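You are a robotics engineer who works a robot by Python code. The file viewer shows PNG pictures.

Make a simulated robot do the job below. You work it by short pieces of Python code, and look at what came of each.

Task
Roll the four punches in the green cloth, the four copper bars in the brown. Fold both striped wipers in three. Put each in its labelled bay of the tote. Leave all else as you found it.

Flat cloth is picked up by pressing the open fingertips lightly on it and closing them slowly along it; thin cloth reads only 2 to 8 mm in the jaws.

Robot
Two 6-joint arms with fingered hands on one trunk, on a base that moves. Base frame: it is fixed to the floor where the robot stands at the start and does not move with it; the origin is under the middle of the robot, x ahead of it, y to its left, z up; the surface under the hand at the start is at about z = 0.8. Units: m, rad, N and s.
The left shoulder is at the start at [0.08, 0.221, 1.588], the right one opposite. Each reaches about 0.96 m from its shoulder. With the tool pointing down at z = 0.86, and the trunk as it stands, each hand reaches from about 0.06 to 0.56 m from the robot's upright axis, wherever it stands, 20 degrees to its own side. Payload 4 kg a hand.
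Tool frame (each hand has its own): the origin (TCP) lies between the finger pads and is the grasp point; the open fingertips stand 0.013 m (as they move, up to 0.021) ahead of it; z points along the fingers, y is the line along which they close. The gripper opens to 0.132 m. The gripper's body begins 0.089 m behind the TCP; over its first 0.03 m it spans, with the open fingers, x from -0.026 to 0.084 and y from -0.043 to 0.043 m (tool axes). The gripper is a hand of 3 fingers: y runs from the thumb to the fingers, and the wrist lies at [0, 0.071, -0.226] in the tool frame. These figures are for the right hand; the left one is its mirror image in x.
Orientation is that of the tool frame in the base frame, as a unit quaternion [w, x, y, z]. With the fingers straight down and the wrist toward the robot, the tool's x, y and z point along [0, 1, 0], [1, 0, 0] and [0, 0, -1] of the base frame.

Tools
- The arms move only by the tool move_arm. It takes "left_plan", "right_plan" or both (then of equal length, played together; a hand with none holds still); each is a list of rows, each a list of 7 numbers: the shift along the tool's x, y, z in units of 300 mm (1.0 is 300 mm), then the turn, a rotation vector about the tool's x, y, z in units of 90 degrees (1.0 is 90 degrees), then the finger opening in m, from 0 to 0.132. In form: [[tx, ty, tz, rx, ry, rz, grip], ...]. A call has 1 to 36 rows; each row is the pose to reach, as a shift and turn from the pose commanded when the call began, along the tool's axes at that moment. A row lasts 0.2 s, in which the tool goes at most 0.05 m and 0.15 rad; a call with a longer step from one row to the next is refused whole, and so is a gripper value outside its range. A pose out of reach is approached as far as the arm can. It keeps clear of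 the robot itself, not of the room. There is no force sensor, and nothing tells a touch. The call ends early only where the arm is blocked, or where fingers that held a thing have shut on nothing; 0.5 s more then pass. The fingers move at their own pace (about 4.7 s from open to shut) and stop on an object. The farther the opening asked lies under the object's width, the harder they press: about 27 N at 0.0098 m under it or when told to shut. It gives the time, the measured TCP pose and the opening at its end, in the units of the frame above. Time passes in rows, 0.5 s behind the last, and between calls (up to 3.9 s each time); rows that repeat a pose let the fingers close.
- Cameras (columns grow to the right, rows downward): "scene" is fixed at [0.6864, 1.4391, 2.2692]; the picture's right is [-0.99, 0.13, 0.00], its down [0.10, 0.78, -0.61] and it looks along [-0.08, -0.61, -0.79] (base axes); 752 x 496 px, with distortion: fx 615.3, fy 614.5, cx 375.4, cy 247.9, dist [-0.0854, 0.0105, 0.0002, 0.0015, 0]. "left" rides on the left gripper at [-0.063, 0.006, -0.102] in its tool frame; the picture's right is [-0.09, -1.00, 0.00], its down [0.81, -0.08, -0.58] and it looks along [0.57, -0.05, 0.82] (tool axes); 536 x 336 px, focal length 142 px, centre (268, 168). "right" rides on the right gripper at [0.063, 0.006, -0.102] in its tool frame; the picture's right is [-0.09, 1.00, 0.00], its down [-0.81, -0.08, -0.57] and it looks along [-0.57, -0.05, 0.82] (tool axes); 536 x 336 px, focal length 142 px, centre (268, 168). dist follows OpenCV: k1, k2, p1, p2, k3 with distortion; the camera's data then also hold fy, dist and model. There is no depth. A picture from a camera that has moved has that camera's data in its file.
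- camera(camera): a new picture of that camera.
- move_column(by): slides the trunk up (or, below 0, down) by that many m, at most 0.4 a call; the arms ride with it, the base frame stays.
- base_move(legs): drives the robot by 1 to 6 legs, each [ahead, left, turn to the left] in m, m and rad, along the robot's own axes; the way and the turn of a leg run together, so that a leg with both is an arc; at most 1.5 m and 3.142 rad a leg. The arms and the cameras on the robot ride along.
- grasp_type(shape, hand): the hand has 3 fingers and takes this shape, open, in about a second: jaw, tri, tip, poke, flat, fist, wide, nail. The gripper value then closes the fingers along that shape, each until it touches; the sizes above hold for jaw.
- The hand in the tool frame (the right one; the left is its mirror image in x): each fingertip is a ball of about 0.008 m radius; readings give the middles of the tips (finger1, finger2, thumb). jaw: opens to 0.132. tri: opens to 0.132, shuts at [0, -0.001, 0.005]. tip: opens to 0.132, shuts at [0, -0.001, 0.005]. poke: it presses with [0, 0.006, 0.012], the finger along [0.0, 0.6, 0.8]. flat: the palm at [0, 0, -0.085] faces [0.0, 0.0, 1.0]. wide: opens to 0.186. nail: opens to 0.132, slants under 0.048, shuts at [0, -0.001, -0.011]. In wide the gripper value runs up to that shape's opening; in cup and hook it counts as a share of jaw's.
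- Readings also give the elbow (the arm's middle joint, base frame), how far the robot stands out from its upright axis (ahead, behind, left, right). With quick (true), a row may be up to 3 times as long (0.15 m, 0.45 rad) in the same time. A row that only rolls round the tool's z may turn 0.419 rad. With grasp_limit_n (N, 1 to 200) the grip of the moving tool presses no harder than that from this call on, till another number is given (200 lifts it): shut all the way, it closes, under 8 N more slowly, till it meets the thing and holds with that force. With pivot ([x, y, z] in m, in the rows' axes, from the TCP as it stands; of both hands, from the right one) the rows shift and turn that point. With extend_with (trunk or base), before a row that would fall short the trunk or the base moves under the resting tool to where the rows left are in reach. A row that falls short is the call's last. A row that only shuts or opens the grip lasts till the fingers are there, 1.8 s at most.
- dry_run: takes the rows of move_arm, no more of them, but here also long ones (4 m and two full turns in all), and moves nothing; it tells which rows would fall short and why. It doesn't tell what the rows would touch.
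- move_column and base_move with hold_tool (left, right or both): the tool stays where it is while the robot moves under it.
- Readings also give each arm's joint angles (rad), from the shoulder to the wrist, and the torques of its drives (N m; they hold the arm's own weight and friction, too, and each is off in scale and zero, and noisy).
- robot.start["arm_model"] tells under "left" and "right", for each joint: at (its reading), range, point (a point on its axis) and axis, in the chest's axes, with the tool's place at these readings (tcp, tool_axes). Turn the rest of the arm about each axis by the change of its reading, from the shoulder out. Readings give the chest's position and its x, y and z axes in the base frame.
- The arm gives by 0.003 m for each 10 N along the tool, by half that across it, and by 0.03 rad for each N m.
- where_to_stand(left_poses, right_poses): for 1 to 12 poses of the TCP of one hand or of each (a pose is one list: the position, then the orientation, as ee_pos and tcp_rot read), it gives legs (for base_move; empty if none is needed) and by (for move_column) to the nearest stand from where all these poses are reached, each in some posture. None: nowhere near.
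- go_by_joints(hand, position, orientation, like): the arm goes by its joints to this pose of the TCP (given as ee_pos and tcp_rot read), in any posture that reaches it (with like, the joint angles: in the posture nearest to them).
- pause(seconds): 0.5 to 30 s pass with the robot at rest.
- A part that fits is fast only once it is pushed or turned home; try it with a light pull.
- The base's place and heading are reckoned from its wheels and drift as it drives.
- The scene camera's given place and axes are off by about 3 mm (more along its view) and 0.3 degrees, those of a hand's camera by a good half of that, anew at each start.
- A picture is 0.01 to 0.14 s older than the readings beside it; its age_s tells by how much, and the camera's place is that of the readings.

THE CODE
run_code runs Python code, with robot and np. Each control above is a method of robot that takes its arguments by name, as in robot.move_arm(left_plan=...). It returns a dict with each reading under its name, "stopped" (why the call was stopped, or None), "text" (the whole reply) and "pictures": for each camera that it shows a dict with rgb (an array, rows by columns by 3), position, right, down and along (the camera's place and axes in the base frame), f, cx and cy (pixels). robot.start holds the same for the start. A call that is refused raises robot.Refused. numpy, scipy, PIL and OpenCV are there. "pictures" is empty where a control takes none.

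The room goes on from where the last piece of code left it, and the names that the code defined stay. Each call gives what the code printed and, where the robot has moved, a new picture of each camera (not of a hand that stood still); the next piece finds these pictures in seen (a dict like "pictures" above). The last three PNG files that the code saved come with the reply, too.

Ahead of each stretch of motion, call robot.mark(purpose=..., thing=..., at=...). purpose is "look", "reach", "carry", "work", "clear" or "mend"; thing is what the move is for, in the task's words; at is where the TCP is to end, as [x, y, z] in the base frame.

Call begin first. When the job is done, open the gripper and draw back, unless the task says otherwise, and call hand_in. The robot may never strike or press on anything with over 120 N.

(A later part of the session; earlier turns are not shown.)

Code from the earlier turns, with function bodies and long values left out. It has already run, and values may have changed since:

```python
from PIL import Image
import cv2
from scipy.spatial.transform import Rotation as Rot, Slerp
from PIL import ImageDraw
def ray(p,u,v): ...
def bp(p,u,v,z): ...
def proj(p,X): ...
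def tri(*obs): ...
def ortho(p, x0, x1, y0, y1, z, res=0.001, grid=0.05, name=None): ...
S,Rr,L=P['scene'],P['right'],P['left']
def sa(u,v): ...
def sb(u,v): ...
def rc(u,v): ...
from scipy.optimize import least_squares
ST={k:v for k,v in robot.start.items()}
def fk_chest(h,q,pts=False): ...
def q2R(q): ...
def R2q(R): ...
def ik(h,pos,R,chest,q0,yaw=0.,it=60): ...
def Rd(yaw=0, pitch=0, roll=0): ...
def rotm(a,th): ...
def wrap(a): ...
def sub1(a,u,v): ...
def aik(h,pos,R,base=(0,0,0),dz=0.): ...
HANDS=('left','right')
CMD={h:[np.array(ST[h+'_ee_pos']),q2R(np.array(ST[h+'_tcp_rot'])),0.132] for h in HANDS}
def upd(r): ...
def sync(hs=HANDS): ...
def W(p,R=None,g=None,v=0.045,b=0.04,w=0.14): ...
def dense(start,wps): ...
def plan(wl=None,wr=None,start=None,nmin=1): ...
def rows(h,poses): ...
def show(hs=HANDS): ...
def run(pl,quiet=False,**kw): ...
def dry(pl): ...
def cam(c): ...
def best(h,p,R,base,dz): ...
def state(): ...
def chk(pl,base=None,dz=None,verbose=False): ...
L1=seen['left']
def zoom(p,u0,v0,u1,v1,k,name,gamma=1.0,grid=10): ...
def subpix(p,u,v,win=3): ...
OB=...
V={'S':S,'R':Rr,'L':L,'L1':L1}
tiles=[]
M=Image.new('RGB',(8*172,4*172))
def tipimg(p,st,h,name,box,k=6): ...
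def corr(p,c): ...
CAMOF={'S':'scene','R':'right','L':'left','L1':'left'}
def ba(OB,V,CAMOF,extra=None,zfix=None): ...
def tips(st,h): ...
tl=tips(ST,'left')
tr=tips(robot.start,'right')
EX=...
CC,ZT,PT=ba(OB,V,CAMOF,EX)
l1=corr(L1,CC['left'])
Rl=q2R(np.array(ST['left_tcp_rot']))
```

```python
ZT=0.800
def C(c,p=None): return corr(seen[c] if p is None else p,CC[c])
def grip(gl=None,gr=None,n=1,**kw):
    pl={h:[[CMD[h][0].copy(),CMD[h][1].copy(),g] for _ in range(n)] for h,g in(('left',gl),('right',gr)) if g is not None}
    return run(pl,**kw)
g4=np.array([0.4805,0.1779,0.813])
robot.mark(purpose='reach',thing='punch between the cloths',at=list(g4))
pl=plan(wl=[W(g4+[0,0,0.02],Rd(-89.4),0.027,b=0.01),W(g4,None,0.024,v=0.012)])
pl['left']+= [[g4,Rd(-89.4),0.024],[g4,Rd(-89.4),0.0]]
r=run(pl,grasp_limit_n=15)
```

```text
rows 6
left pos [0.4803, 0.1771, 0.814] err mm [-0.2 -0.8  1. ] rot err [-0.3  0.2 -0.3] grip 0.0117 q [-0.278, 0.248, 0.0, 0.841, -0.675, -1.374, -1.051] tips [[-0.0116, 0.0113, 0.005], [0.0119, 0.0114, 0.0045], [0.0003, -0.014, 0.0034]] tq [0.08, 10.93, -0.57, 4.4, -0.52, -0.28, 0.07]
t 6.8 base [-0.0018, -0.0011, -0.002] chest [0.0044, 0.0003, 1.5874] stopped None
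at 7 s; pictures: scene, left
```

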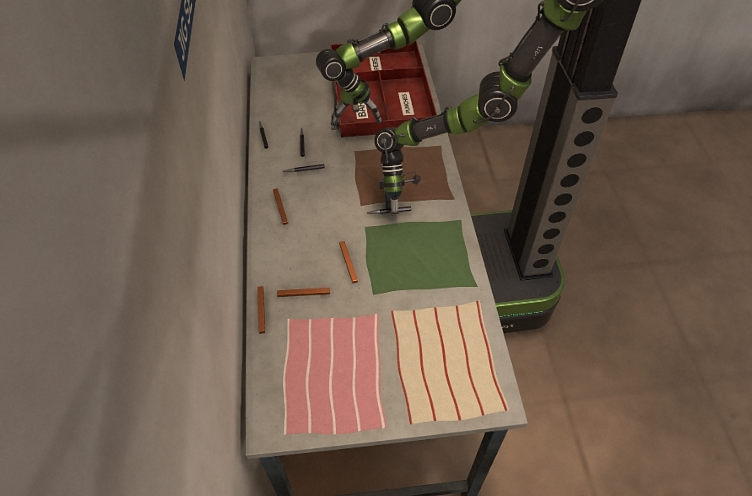

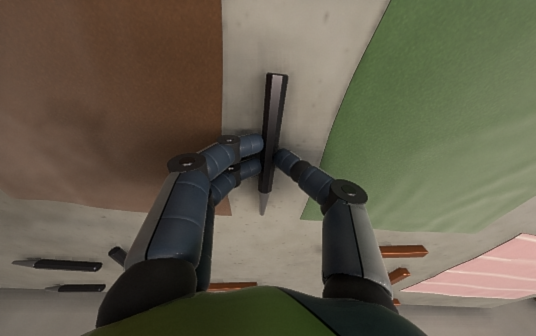

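```python
t4=np.array([0.483,0.344,0.8155])
for pit in(0,4,8):
    pl=plan(wl=[W(g4+[0,0,0.035],Rd(-85),v=0.02,b=0.02),W(t4+[0,0,0.03],Rd(-1,pit),b=0.02),W(t4,v=0.012)])
    chk(pl); print(robot.dry_run(left_plan=rows('left',pl['left']))['text'])
```

```text
left N 16 min margin -9.00 at 14 max joint step 1.65 end q [0. 0. 0. 0. 0. 0. 0.]
left hand would fall short: row 16 (row 16: the arm is stretched; short by 0.012 m and 0.0 rad; the last pose is in reach with the trunk moved by -0.05 m; with extend_with the robot looks for a place from which the rows are in reach)
left fingertips at the last pose, as now bent (base frame): [[0.494, 0.331, 0.812], [0.494, 0.355, 0.812], [0.468, 0.343, 0.814]]
left N 16 min margin 0.27 at 11 max joint step 0.20 end q [ 0.26  0.57  0.    0.32 -0.16 -1.5  -0.22]
every row is in reach
left fingertips at the last pose, as now bent (base frame): [[0.494, 0.331, 0.813], [0.494, 0.355, 0.813], [0.468, 0.343, 0.813]]
left N 16 min margin 0.29 at 11 max joint step 0.10 end q [ 0.27  0.42  0.    0.6  -0.15 -1.56 -0.24]
every row is in reach
left fingertips at the last pose, as now bent (base frame): [[0.494, 0.331, 0.813], [0.495, 0.355, 0.813], [0.469, 0.343, 0.812]]
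at 7 s; pictures: scene
```

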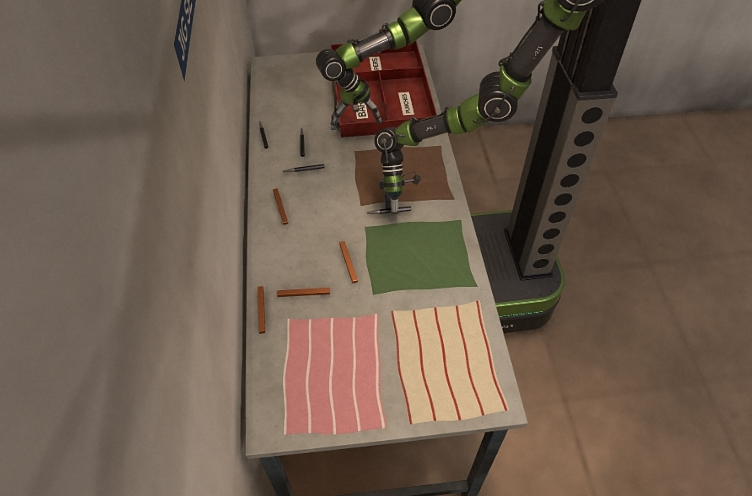

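```python
t4=np.array([0.483,0.344,0.8162])
robot.mark(purpose='carry',thing='first punch onto the green cloth',at=list(t4))
pl=plan(wl=[W(g4+[0,0,0.035],Rd(-85),v=0.02,b=0.02),W(t4+[0,0,0.03],Rd(-1,6),b=0.02),W(t4,v=0.01)])
r=run(pl)
zoom(C('left',cam('left')),150,40,390,240,5,'a.png',0.7)
```

```text
rows 17
left pos [0.4822, 0.3431, 0.8173] err mm [-0.8 -0.9  1.1] rot err [-0.   0.1 -0.2] grip 0.0117 q [0.264, 0.428, 0.0, 0.593, -0.159, -1.593, -0.241] tips [[-0.0116, 0.0113, 0.005], [0.0119, 0.0114, 0.0045], [0.0003, -0.014, 0.0034]] tq [0.28, 14.27, -0.41, 4.48, -0.16, -0.51, 0.09]
t 11.3 base [-0.0018, -0.0011, -0.002] chest [0.0051, 0.0013, 1.5874] stopped None
at 11 s; pictures: scene, left, a.png
```

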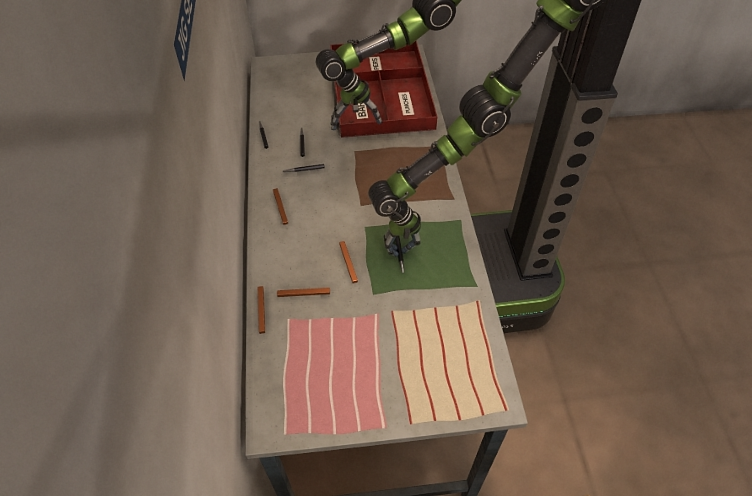

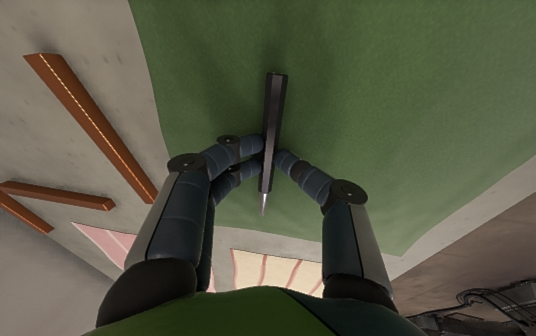

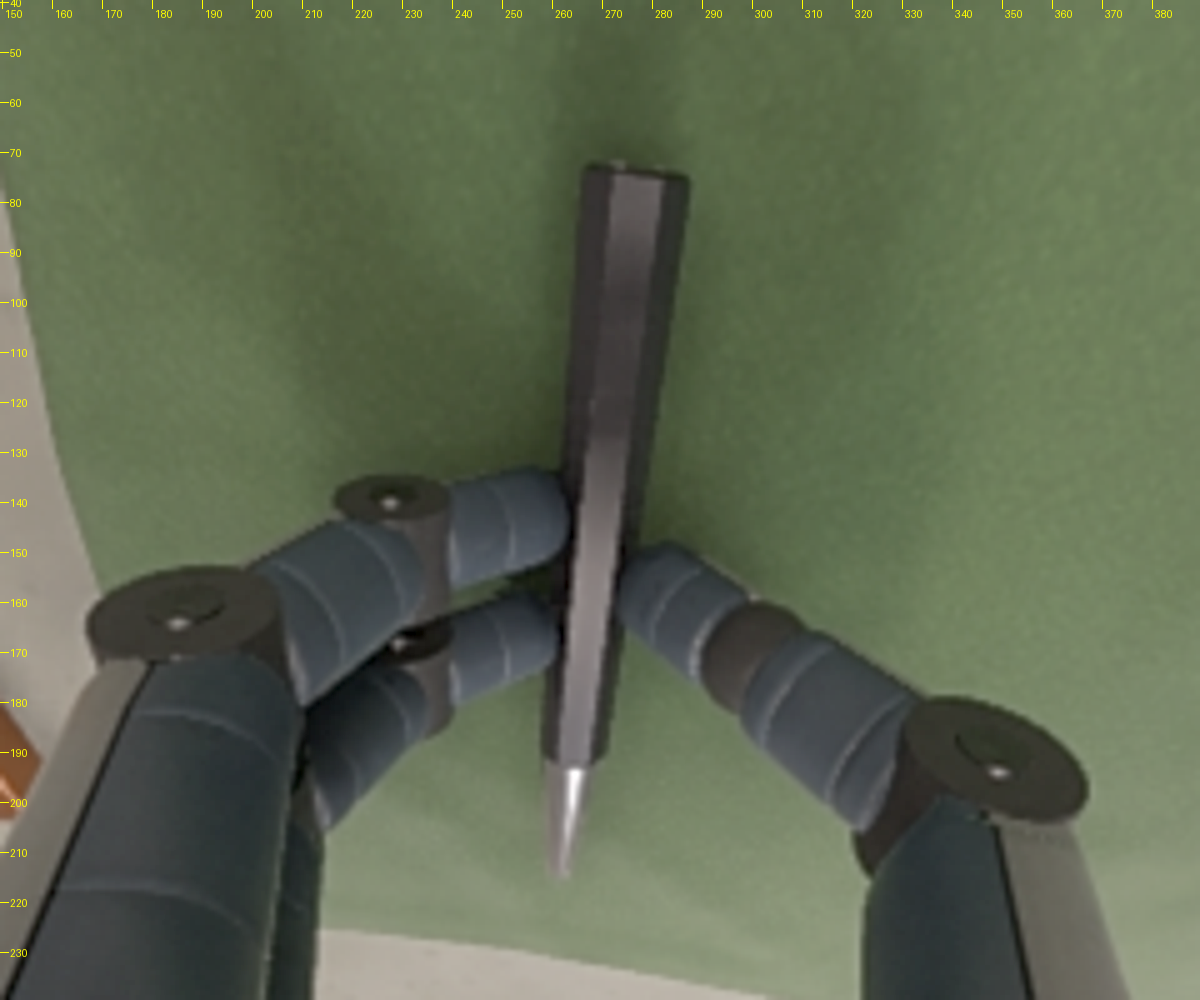

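```python
BX,BY,DZ=0.18,0.175,-0.14
off=np.array([BX,BY,DZ])
wl=[W(t4+[0,0,0.001],None,0.024,b=0),W(t4+[0,0,0.05],Rd(-8,10),0.03,v=0.025,b=0.025),W([0.42,0.39,0.93],Rd(-60,10),0.035),W([0.33,0.44,1.07],Rd(-120),0.04)]
wr=[W(np.array([0.735,-0.04,0.875])-off,Rd(-87,0),0.03)]
wr=[W([0.575,-0.13,0.975],Rd(-35,8),0.09)]+wr
pl=plan(wl,wr); chk(pl); dry(pl)
# emulate the later cross-body placing
last={h:pl[h][-1] for h in HANDS}
p2=plan(None,[W(np.array([0.735,-0.04,0.86])-off),W(np.array([0.47,0.345,0.87])-off,Rd(-1,25)),W(np.array([0.46,0.345,0.825])-off)],start=last)
n=len(p2['right']); full={'left':pl['left']+[last['left']]*n,'right':pl['right']+p2['right']}
chk(p2); dry(full)
p3=plan(None,[W(np.array([0.88,-0.215,0.87])-off,Rd(-170)),W(np.array([0.88,-0.215,0.813])-off),W(np.array([0.88,-0.215,0.86])-off),W(np.array([0.47,0.345,0.87])-off,Rd(-1,25))],start=last)
chk(p3)
```

```text
left N 21 min margin 0.23 at 6 max joint step 0.23 end q [ 0.63 -0.28  0.    2.2  -0.27 -1.27 -2.73]
right N 21 min margin 0.00 at 1 max joint step 0.07 end q [ 0.13  0.28  0.    1.41  0.7  -1.78  1.5 ]
21 every row is in reach
left fingertips at the last pose, as now bent (base frame): [[0.312, 0.435, 1.066], [0.333, 0.423, 1.066], [0.336, 0.451, 1.068]]
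right fingertips at the last pose, as now bent (base frame): [[0.569, -0.289, 1.011], [0.545, -0.291, 1.011], [0.549, -0.141, 1.012]]
right N 15 min margin 0.17 at 11 max joint step 0.13 end q [-1.16  0.12  0.    1.5   0.24 -1.72  1.21]
36 every row is in reach
left fingertips at the last pose, as now bent (base frame): [[0.312, 0.435, 1.066], [0.333, 0.423, 1.066], [0.336, 0.451, 1.068]]
right fingertips at the last pose, as now bent (base frame): [[0.348, 0.18, 0.992], [0.348, 0.156, 0.992], [0.213, 0.171, 0.929]]
right N 35 min margin 0.16 at 34 max joint step 0.22 end q [-1.14  0.13  0.    1.62  0.25 -1.85  1.22]
at 11 s; pictures: scene
```

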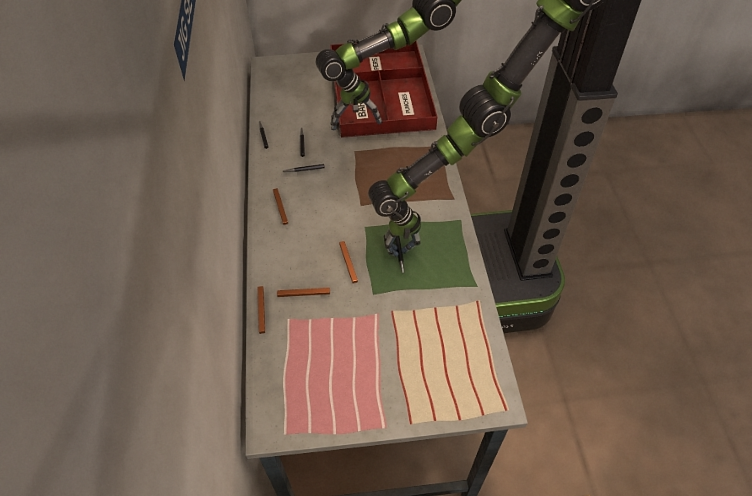

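```python
def plan_rel(wl=None,wr=None,gl=None,gr=None,n=1):
    # first a row that only works the fingers, then the paths
    st={h:[CMD[h][0],CMD[h][1],CMD[h][2] if g is None else g] for h,g in(('left',gl),('right',gr))}
    pl=plan(wl,wr,start=st)
    for h in pl: pl[h]=[list(st[h]) for _ in range(n)]+pl[h]
    return pl
def base(legs,**kw):
    r=robot.base_move(legs=legs,**kw); upd(r); after_body(); print('stopped',r['stopped']); show(); return r
def column(by,**kw):
    r=robot.move_column(by=by,**kw); upd(r); after_body(); print('stopped',r['stopped']); show(); return r
def after_body(): sync()
robot.mark(purpose='clear',thing='first punch',at=[0.33,0.44,1.07])
pl=plan_rel(wl[1:],wr,gl=0.024); r=run(pl)
robot.mark(purpose='reach',thing='second punch',at=[0.735,-0.04,0.875])
r=base([[BX,BY,0]])
```

```text
rows 19
left pos [0.3291, 0.4393, 1.0709] err mm [-0.9 -0.7  0.9] rot err [-0.1  0.1  0.1] grip 0.0387 q [0.637, -0.29, 0.0, 2.206, -0.272, -1.272, -2.737] tips [[-0.012, 0.0278, 0.0058], [0.0122, 0.0282, 0.0054], [-0.0003, -0.0286, 0.0043]] tq [0.62, 2.72, -0.54, 6.07, -0.29, 0.5, 0.08]
right pos [0.5531, -0.216, 1.0155] err mm [-1.9 -1.   0.5] rot err [ 0.1 -0.3 -0.1] grip 0.0318 q [0.14, 0.262, 0.0, 1.438, 0.705, -1.787, 1.506] tips [[0.0114, 0.0239, 0.0049], [-0.0122, 0.0224, 0.0048], [-0.0002, -0.023, 0.0045]] tq [1.15, 13.26, -2.94, 6.73, 0.08, -0.22, -0.1]
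t 17.0 base [-0.0018, -0.0011, -0.002] chest [0.0028, 0.0001, 1.5874] stopped None
stopped None
left pos [0.511, 0.6126, 1.0717] err mm [0. 0. 0.] rot err [0. 0. 0.] grip 0.0387 q [0.639, -0.291, 0.0, 2.208, -0.272, -1.272, -2.738] tips [[-0.012, 0.0278, 0.0058], [0.0122, 0.0282, 0.0054], [-0.0003, -0.0286, 0.0043]] tq [-0.29, 4.06, -0.68, 6.18, -0.34, 0.4, 0.16]
right pos [0.7342, -0.0427, 1.0159] err mm [0. 0. 0.] rot err [0. 0. 0.] grip 0.0318 q [0.14, 0.262, 0.0, 1.44, 0.705, -1.787, 1.506] tips [[0.0114, 0.0239, 0.0049], [-0.0122, 0.0224, 0.0048], [-0.0002, -0.023, 0.0045]] tq [1.46, 14.39, -2.87, 6.32, 0.07, -0.04, -0.19]
t 19.6 base [0.1822, 0.1722, -0.001] chest [0.1843, 0.1742, 1.5874] stopped None
at 20 s; pictures: scene, right, left
```

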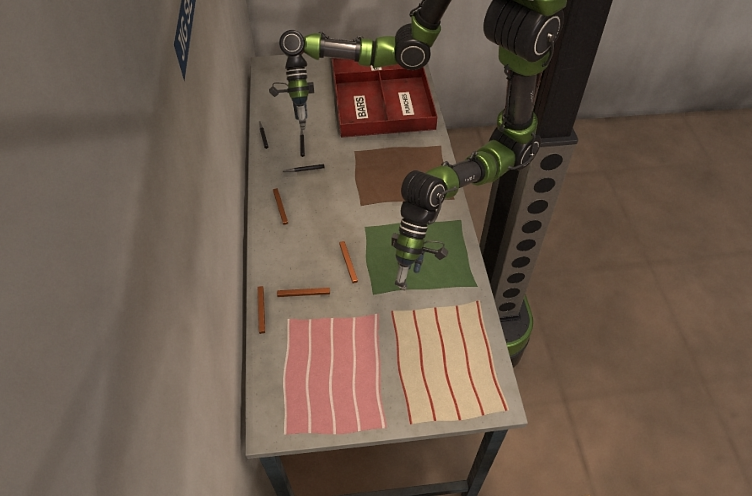

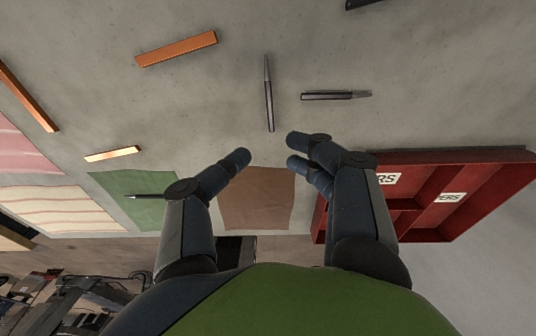

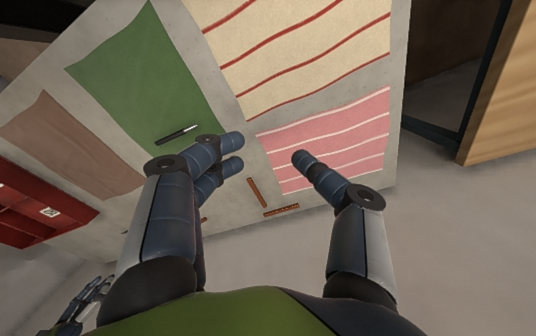

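```python
R2,L2,S2=seen['right'],seen['left'],seen['scene']
r=column(-0.14)
R3=cam('right')
ortho(C('right',R3),0.55,0.95,-0.35,0.2,0.806,0.0005,0.05,'a.png')
ortho(C('scene',S2),0.2,0.95,-0.75,0.0,0.80,0.0007,0.05,'b.png')
ortho(C('left',L2),0.2,0.95,0.1,0.95,0.802,0.0007,0.05,'c.png')
```

```text
stopped None
left pos [0.5119, 0.6135, 0.9316] err mm [0. 0. 0.] rot err [0. 0. 0.] grip 0.0387 q [0.639, -0.291, 0.0, 2.21, -0.271, -1.274, -2.74] tips [[-0.012, 0.0278, 0.0058], [0.0122, 0.0282, 0.0054], [-0.0003, -0.0286, 0.0043]] tq [0.53, 3.83, -0.37, 6.85, -0.27, 0.36, 0.08]
right pos [0.7347, -0.0425, 0.8757] err mm [0. 0. 0.] rot err [0. 0. 0.] grip 0.0318 q [0.14, 0.262, 0.0, 1.442, 0.707, -1.791, 1.508] tips [[0.0114, 0.0239, 0.0049], [-0.0122, 0.0224, 0.0048], [-0.0002, -0.023, 0.0045]] tq [1.87, 14.02, -3.11, 6.63, 0.1, -0.12, -0.18]
t 21.8 base [0.1822, 0.1722, -0.001] chest [0.1856, 0.1749, 1.447] stopped None
at 22 s; pictures: scene, right, left, a.png, b.png, c.png
```

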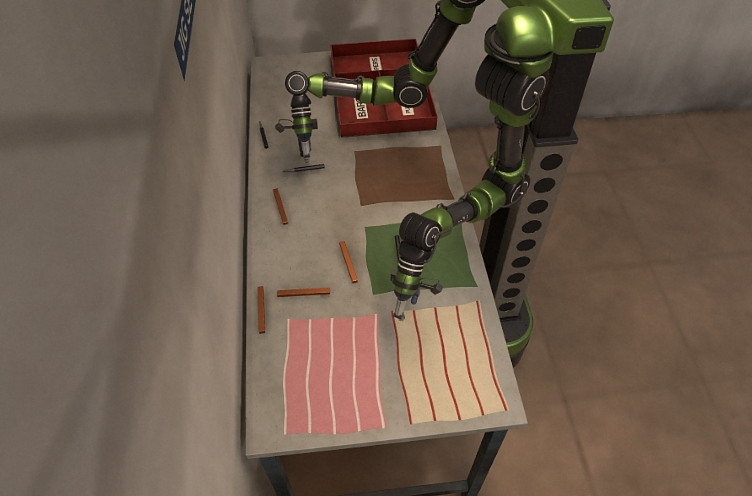

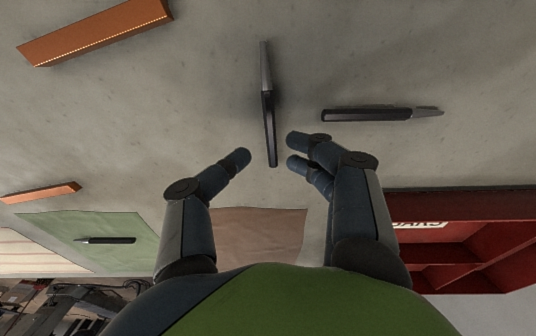

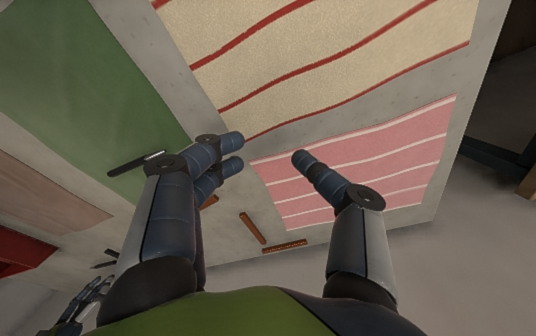

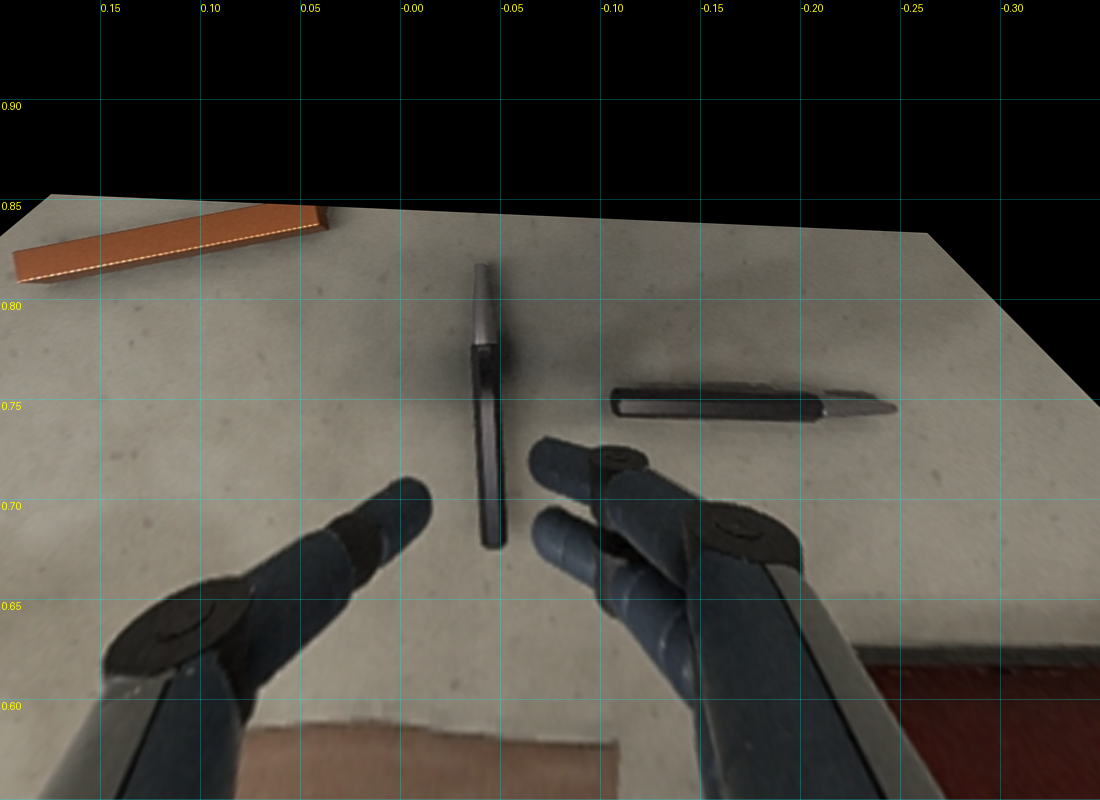

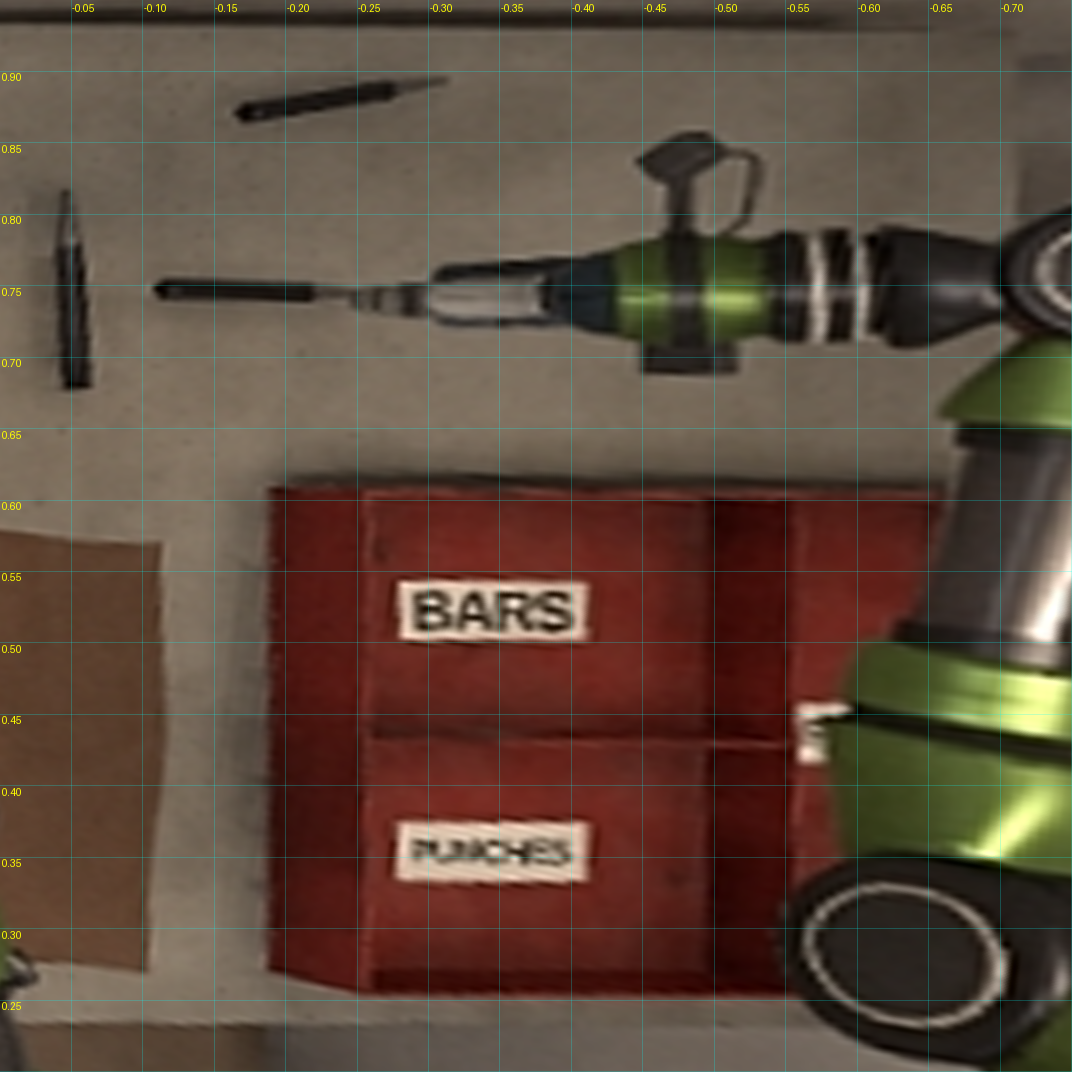

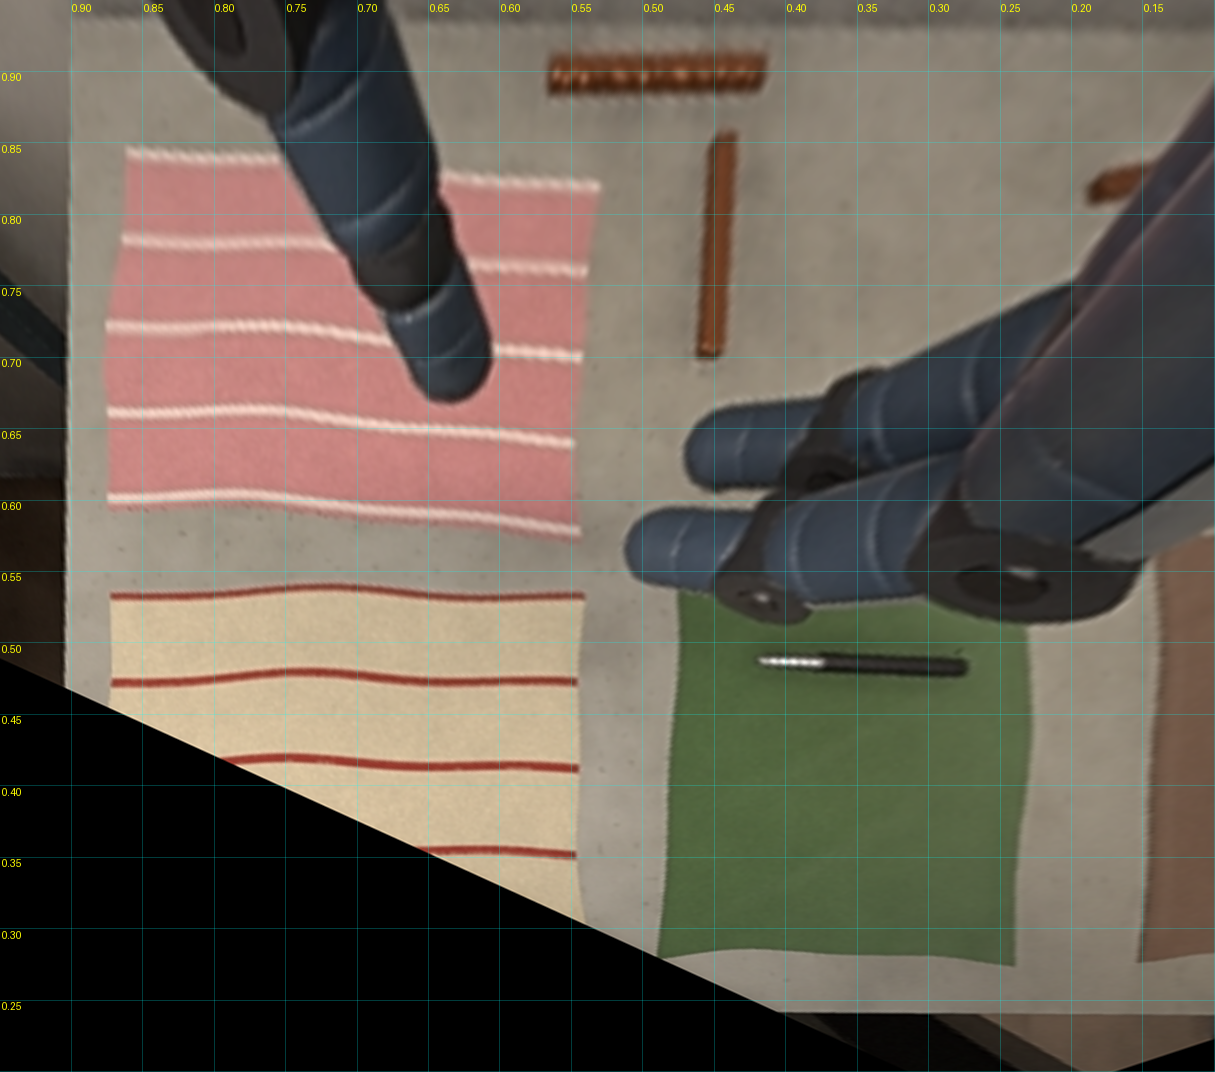

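```python
def pick(h,g,R,pre=0.024,lim=15,via=None):
    g=np.array(g,float)
    w=(via or [])+[W(g+[0,0,0.02],R,pre+0.003,b=0.01),W(g,None,pre,v=0.012)]
    pl=plan(w,None) if h=='left' else plan(None,w)
    pl[h]+=[[g,R,pre],[g,R,0.0]]
    return run(pl,grasp_limit_n=lim)
g3=np.array([0.7367,-0.0438,0.8128])
robot.mark(purpose='reach',thing='second punch',at=list(g3))
r=pick('right',g3,Rd(-87.5))
```

```text
rows 7
right pos [0.7373, -0.0436, 0.8135] err mm [0.6 0.2 0.7] rot err [ 0.  -0.3  0.2] grip 0.0132 q [0.141, 0.283, 0.0, 1.229, 0.688, -1.642, 1.382] tips [[0.0119, 0.0127, 0.0055], [-0.0117, 0.0131, 0.004], [0.0006, -0.0134, 0.0031]] tq [0.92, 12.11, -3.04, 5.64, 0.0, -0.22, -0.07]
t 24.5 base [0.1822, 0.1722, -0.001] chest [0.1851, 0.1748, 1.4474] stopped None
at 25 s; pictures: scene, right
```

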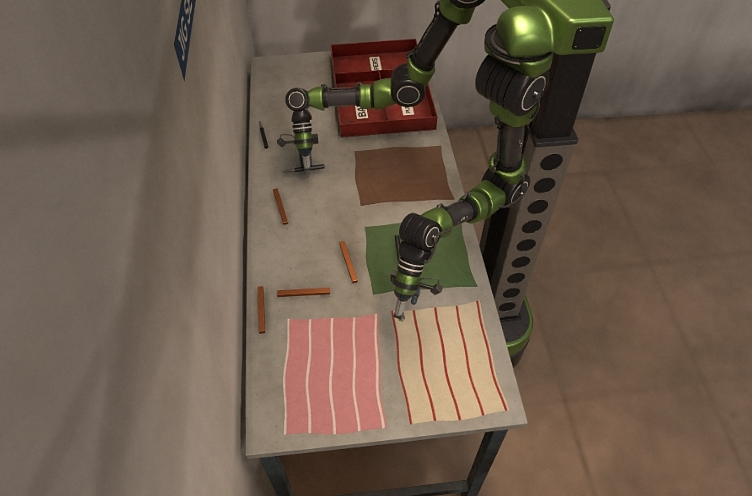

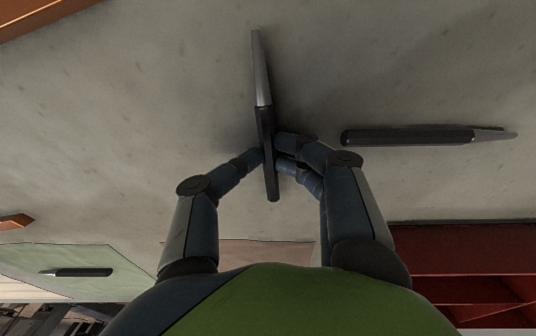

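```python
Rp=Rd(-1.8,27)
def tcp_for(c,R,inhand=(0,0,0.0075)): return np.array(c)-R@np.array(inhand)
t3=tcp_for([0.4675,0.3415,0.814],Rp)
robot.mark(purpose='carry',thing='second punch onto the green cloth',at=list(t3))
pl=plan(None,[W(g3+[0,0,0.045],Rd(-84),v=0.022,b=0.025),W(t3+[0.02,-0.05,0.055],Rd(-10,24),b=0.04),W(t3+[0,0,0.02],Rp,v=0.025)])
chk(pl); r=run(pl)
R4=cam('right')
zoom(R4,180,40,380,240,5,'a.png',0.6)
ortho(C('right',R4),0.40,0.6,0.2,0.5,0.808,0.0003,0.02,'b.png')
```

```text
right N 16 min margin 0.14 at 11 max joint step 0.14 end q [-1.18  0.11  0.    1.56  0.22 -1.74  1.24]
rows 16
right pos [0.4641, 0.3425, 0.8401] err mm [ 0.   0.9 -0.6] rot err [-0.  -0.2 -0.2] grip 0.0129 q [-1.182, 0.103, 0.0, 1.564, 0.211, -1.742, 1.241] tips [[0.0119, 0.0127, 0.0055], [-0.0116, 0.0132, 0.0053], [0.0006, -0.0134, 0.0031]] tq [1.54, 11.93, -3.19, 6.76, -0.36, -0.02, -0.17]
t 28.2 base [0.1822, 0.1722, -0.001] chest [0.1841, 0.1764, 1.4475] stopped None
at 28 s; pictures: scene, right, a.png, b.png
```

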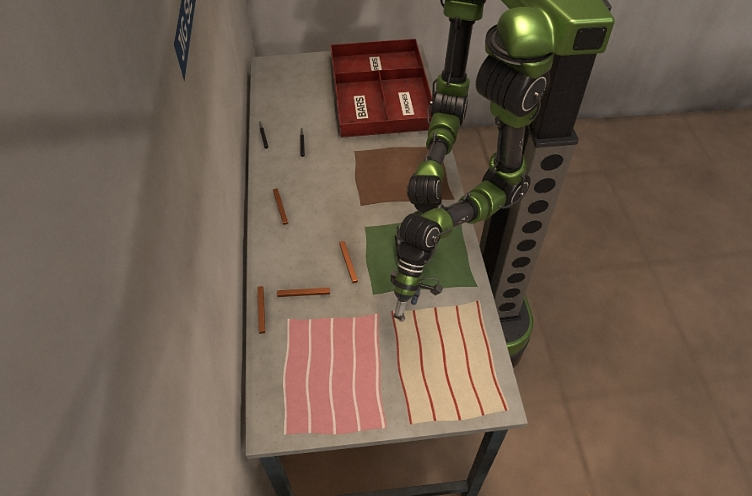

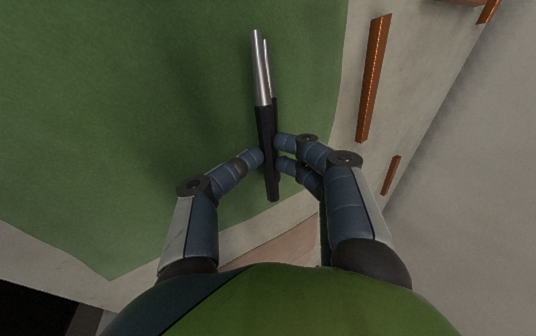

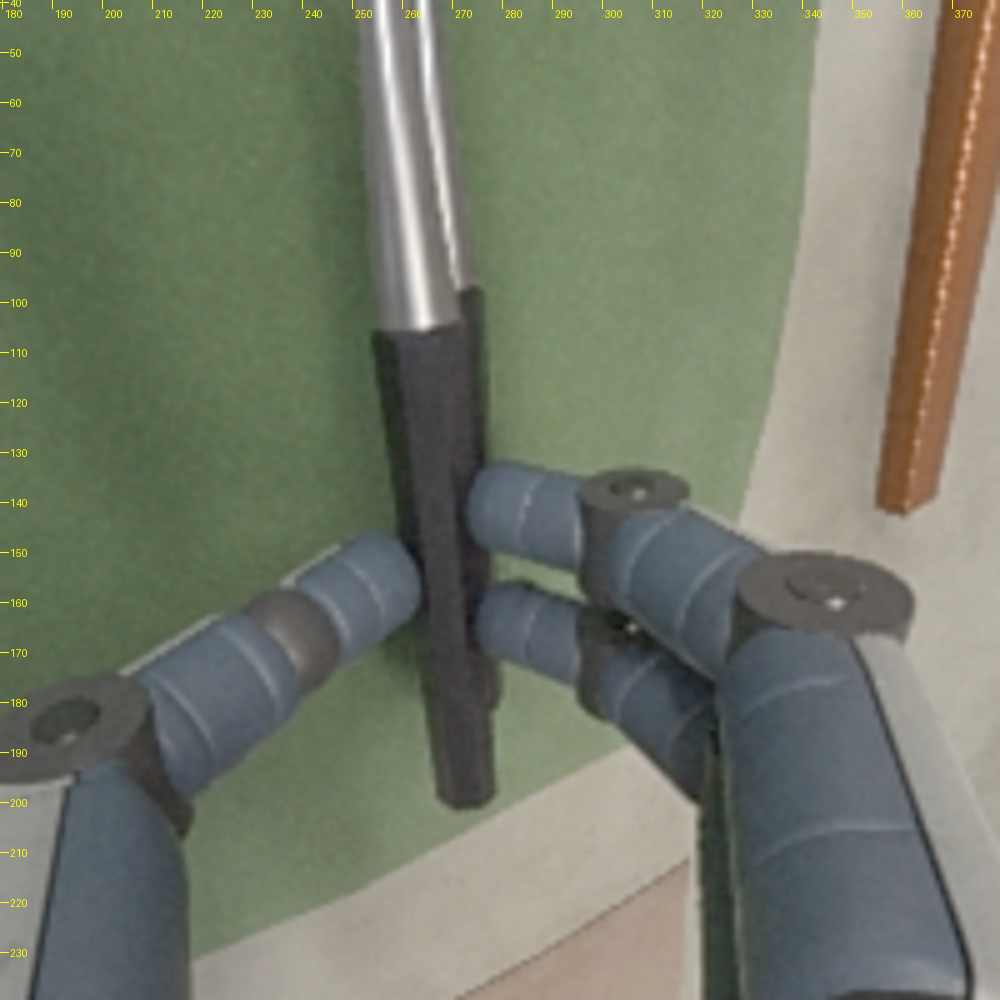

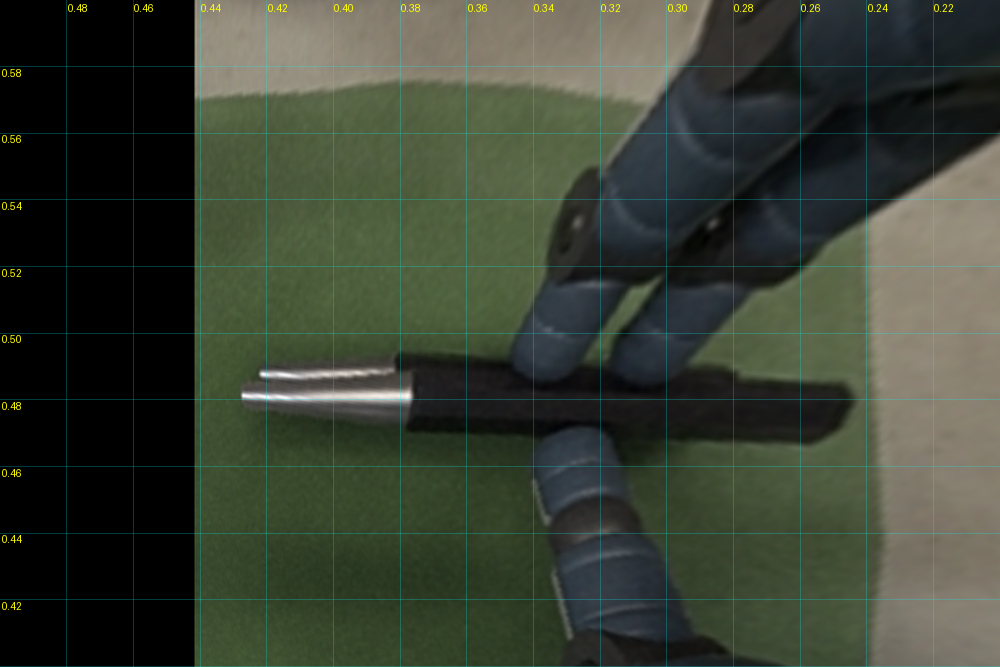

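```python
Rp=Rd(-2,27); t3=tcp_for([0.468,0.3410,0.8142],Rp)
r=run(plan(None,[W(t3,Rp,v=0.01)]))
robot.mark(purpose='clear',thing='second punch',at=list(t3+[-0.005,-0.01,0.05]))
r=grip(gr=0.020)
R5=cam('right')
g2=np.array([0.7472,-0.167,0.8128])
robot.mark(purpose='reach',thing='third punch',at=list(g2))
pl=plan(None,[W(t3+[-0.008,0,0.045],Rd(-4,25),0.024,v=0.02,b=0.02),W([0.56,0.12,0.90],Rd(-75,10),0.028,b=0.08),W(g2+[0,0,0.05],Rd(-181.2),0.03)])
chk(pl); r=run(pl)
zoom(R5,180,20,380,220,5,'a.png',0.6)
ortho(C('right',cam('right')),0.68,0.95,-0.35,-0.05,0.806,0.0003,0.02,'b.png')
ortho(C('left',cam('left')),0.40,0.6,0.2,0.5,0.808,0.0003,0.02,'c.png')
```

```text
rows 3
right pos [0.465, 0.3412, 0.8203] err mm [ 0.4  0.1 -0.6] rot err [ 0.1 -0.1  0. ] grip 0.0129 q [-1.176, 0.103, 0.0, 1.506, 0.211, -1.684, 1.225] tips [[0.0119, 0.0127, 0.0055], [-0.0118, 0.0134, 0.0038], [0.0006, -0.0134, 0.0031]] tq [1.86, 10.81, -3.04, 7.21, -0.55, -0.22, -0.17]
t 30.0 base [0.1822, 0.1722, -0.001] chest [0.1841, 0.1763, 1.4475] stopped None
rows 1
right pos [0.4653, 0.341, 0.8212] err mm [ 0.7 -0.1  0.3] rot err [ 0.1 -0.1  0. ] grip 0.0201 q [-1.176, 0.103, 0.0, 1.508, 0.211, -1.686, 1.225] tips [[0.0123, 0.0173, 0.0051], [-0.0118, 0.017, 0.0053], [0.0002, -0.0176, 0.003]] tq [1.04, 10.08, -3.0, 5.95, -0.11, -0.3, -0.12]
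t 31.4 base [0.1822, 0.1722, -0.001] chest [0.1841, 0.1762, 1.4475] stopped None
right N 26 min margin 0.16 at 25 max joint step 0.11 end q [ 0.28  0.13  0.    1.58  0.19 -1.03  2.84]
rows 26
right pos [0.748, -0.167, 0.8627] err mm [ 0.8  0.  -0.1] rot err [ 0.1 -0.1  0.2] grip 0.0297 q [0.281, 0.129, 0.0, 1.578, 0.201, -1.03, 2.834] tips [[0.0113, 0.0214, 0.0054], [-0.012, 0.0232, 0.0045], [0.0005, -0.0244, 0.0034]] tq [0.99, 11.5, -3.0, 7.25, -0.41, 0.33, -0.11]
t 37.8 base [0.1822, 0.1722, -0.001] chest [0.1849, 0.1747, 1.4475] stopped None
at 38 s; pictures: scene, right, a.png, b.png, c.png
```

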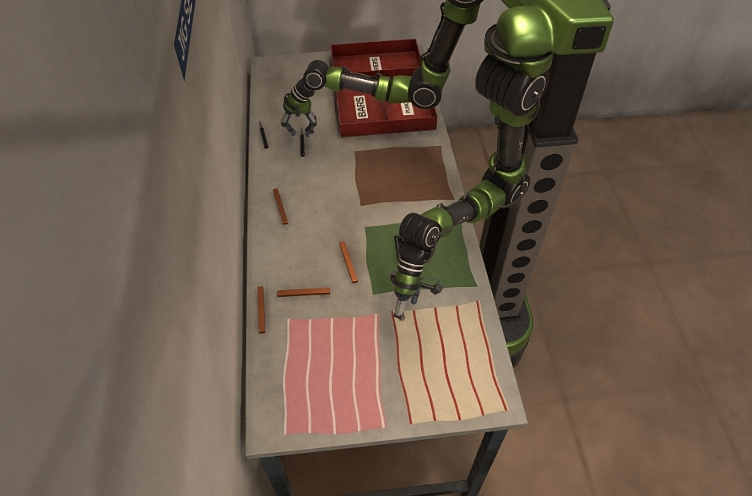

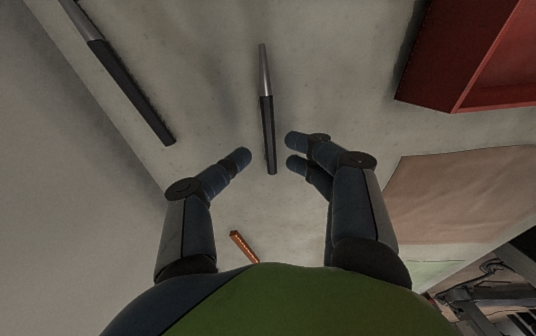

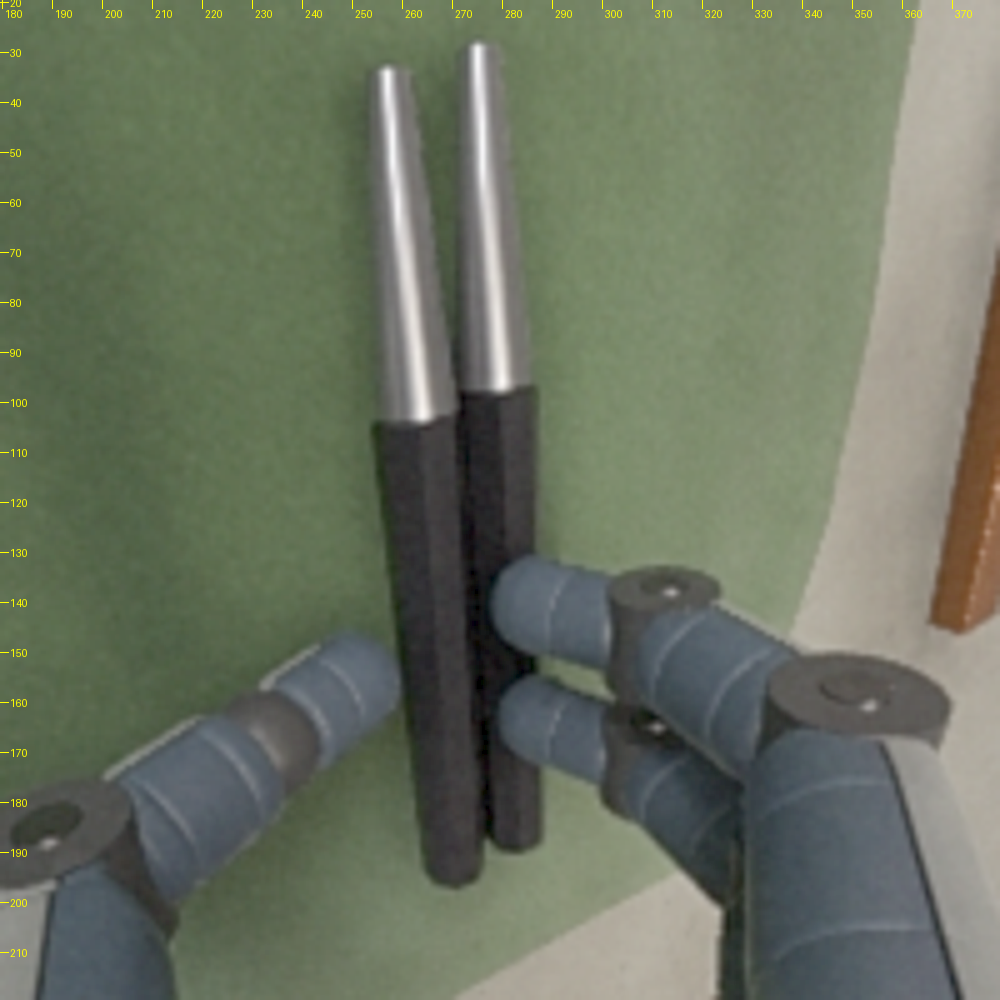

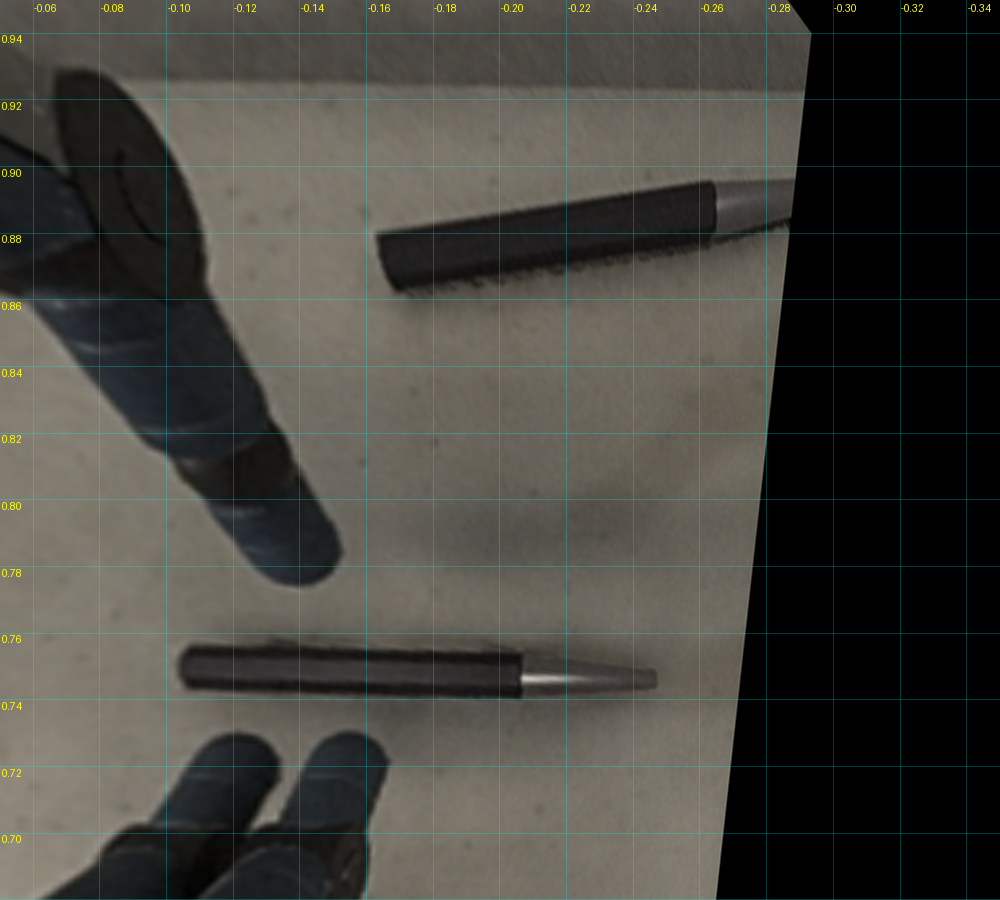

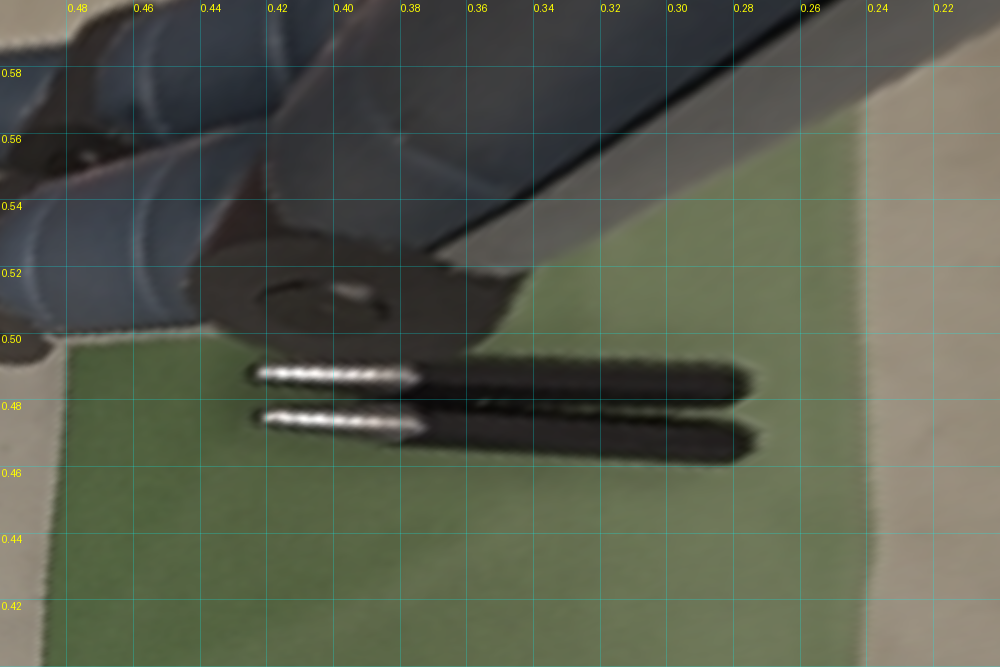

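```python
R6=seen['right']; L3=cam('left')
g2=np.array([0.7480,-0.1657,0.8128])
r=pick('right',g2,Rd(-181.4))
assert 0.009<ST['right_grip_width']<0.016
Rp=Rd(-3,27); t2=tcp_for([0.4540,0.3410,0.8142],Rp)
robot.mark(purpose='carry',thing='third punch onto the green cloth',at=list(t2))
pl=plan(None,[W(g2+[0,0,0.05],Rd(-176),v=0.022,b=0.025),W([0.58,0.10,0.90],Rd(-80,10),b=0.08),W(t2+[0,-0.015,0.04],Rd(-8,26),b=0.02),W(t2,Rp,v=0.012)])
chk(pl); r=run(pl)
zoom(cam('right'),180,20,380,220,5,'a.png',0.6)
zoom(L2,330,60,536,260,5,'b.png',0.6)
ortho(C('left',L2),0.4,1.2,0.8,1.8,0.0,0.001,0.05,'c.png')
```

```text
rows 6
right pos [0.7483, -0.1649, 0.8139] err mm [0.3 0.8 1.1] rot err [ 0.   0.  -0.1] grip 0.0123 q [0.274, 0.136, 0.0, 1.424, 0.208, -0.888, 2.817] tips [[0.0116, 0.0136, 0.0045], [-0.0118, 0.0131, 0.0047], [0.0003, -0.0126, 0.0031]] tq [1.31, 11.48, -3.03, 5.64, -0.29, 0.39, -0.17]
t 40.6 base [0.1822, 0.1722, -0.001] chest [0.1843, 0.175, 1.4475] stopped None
right N 29 min margin 0.22 at 0 max joint step 0.10 end q [-1.21  0.1   0.    1.51  0.22 -1.68  1.28]
rows 29
right pos [0.4513, 0.3416, 0.8206] err mm [ 0.7  0.4 -0.3] rot err [-0.1  0.2 -0.1] grip 0.012 q [-1.206, 0.094, 0.0, 1.518, 0.218, -1.681, 1.274] tips [[0.0112, 0.0116, 0.0047], [-0.0113, 0.0117, 0.0052], [0.0003, -0.0126, 0.0031]] tq [2.05, 10.73, -3.01, 6.95, -0.52, -0.21, -0.17]
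t 47.5 base [0.1822, 0.1722, -0.001] chest [0.184, 0.1764, 1.4475] stopped None
at 48 s; pictures: scene, right, a.png, b.png, c.png
```

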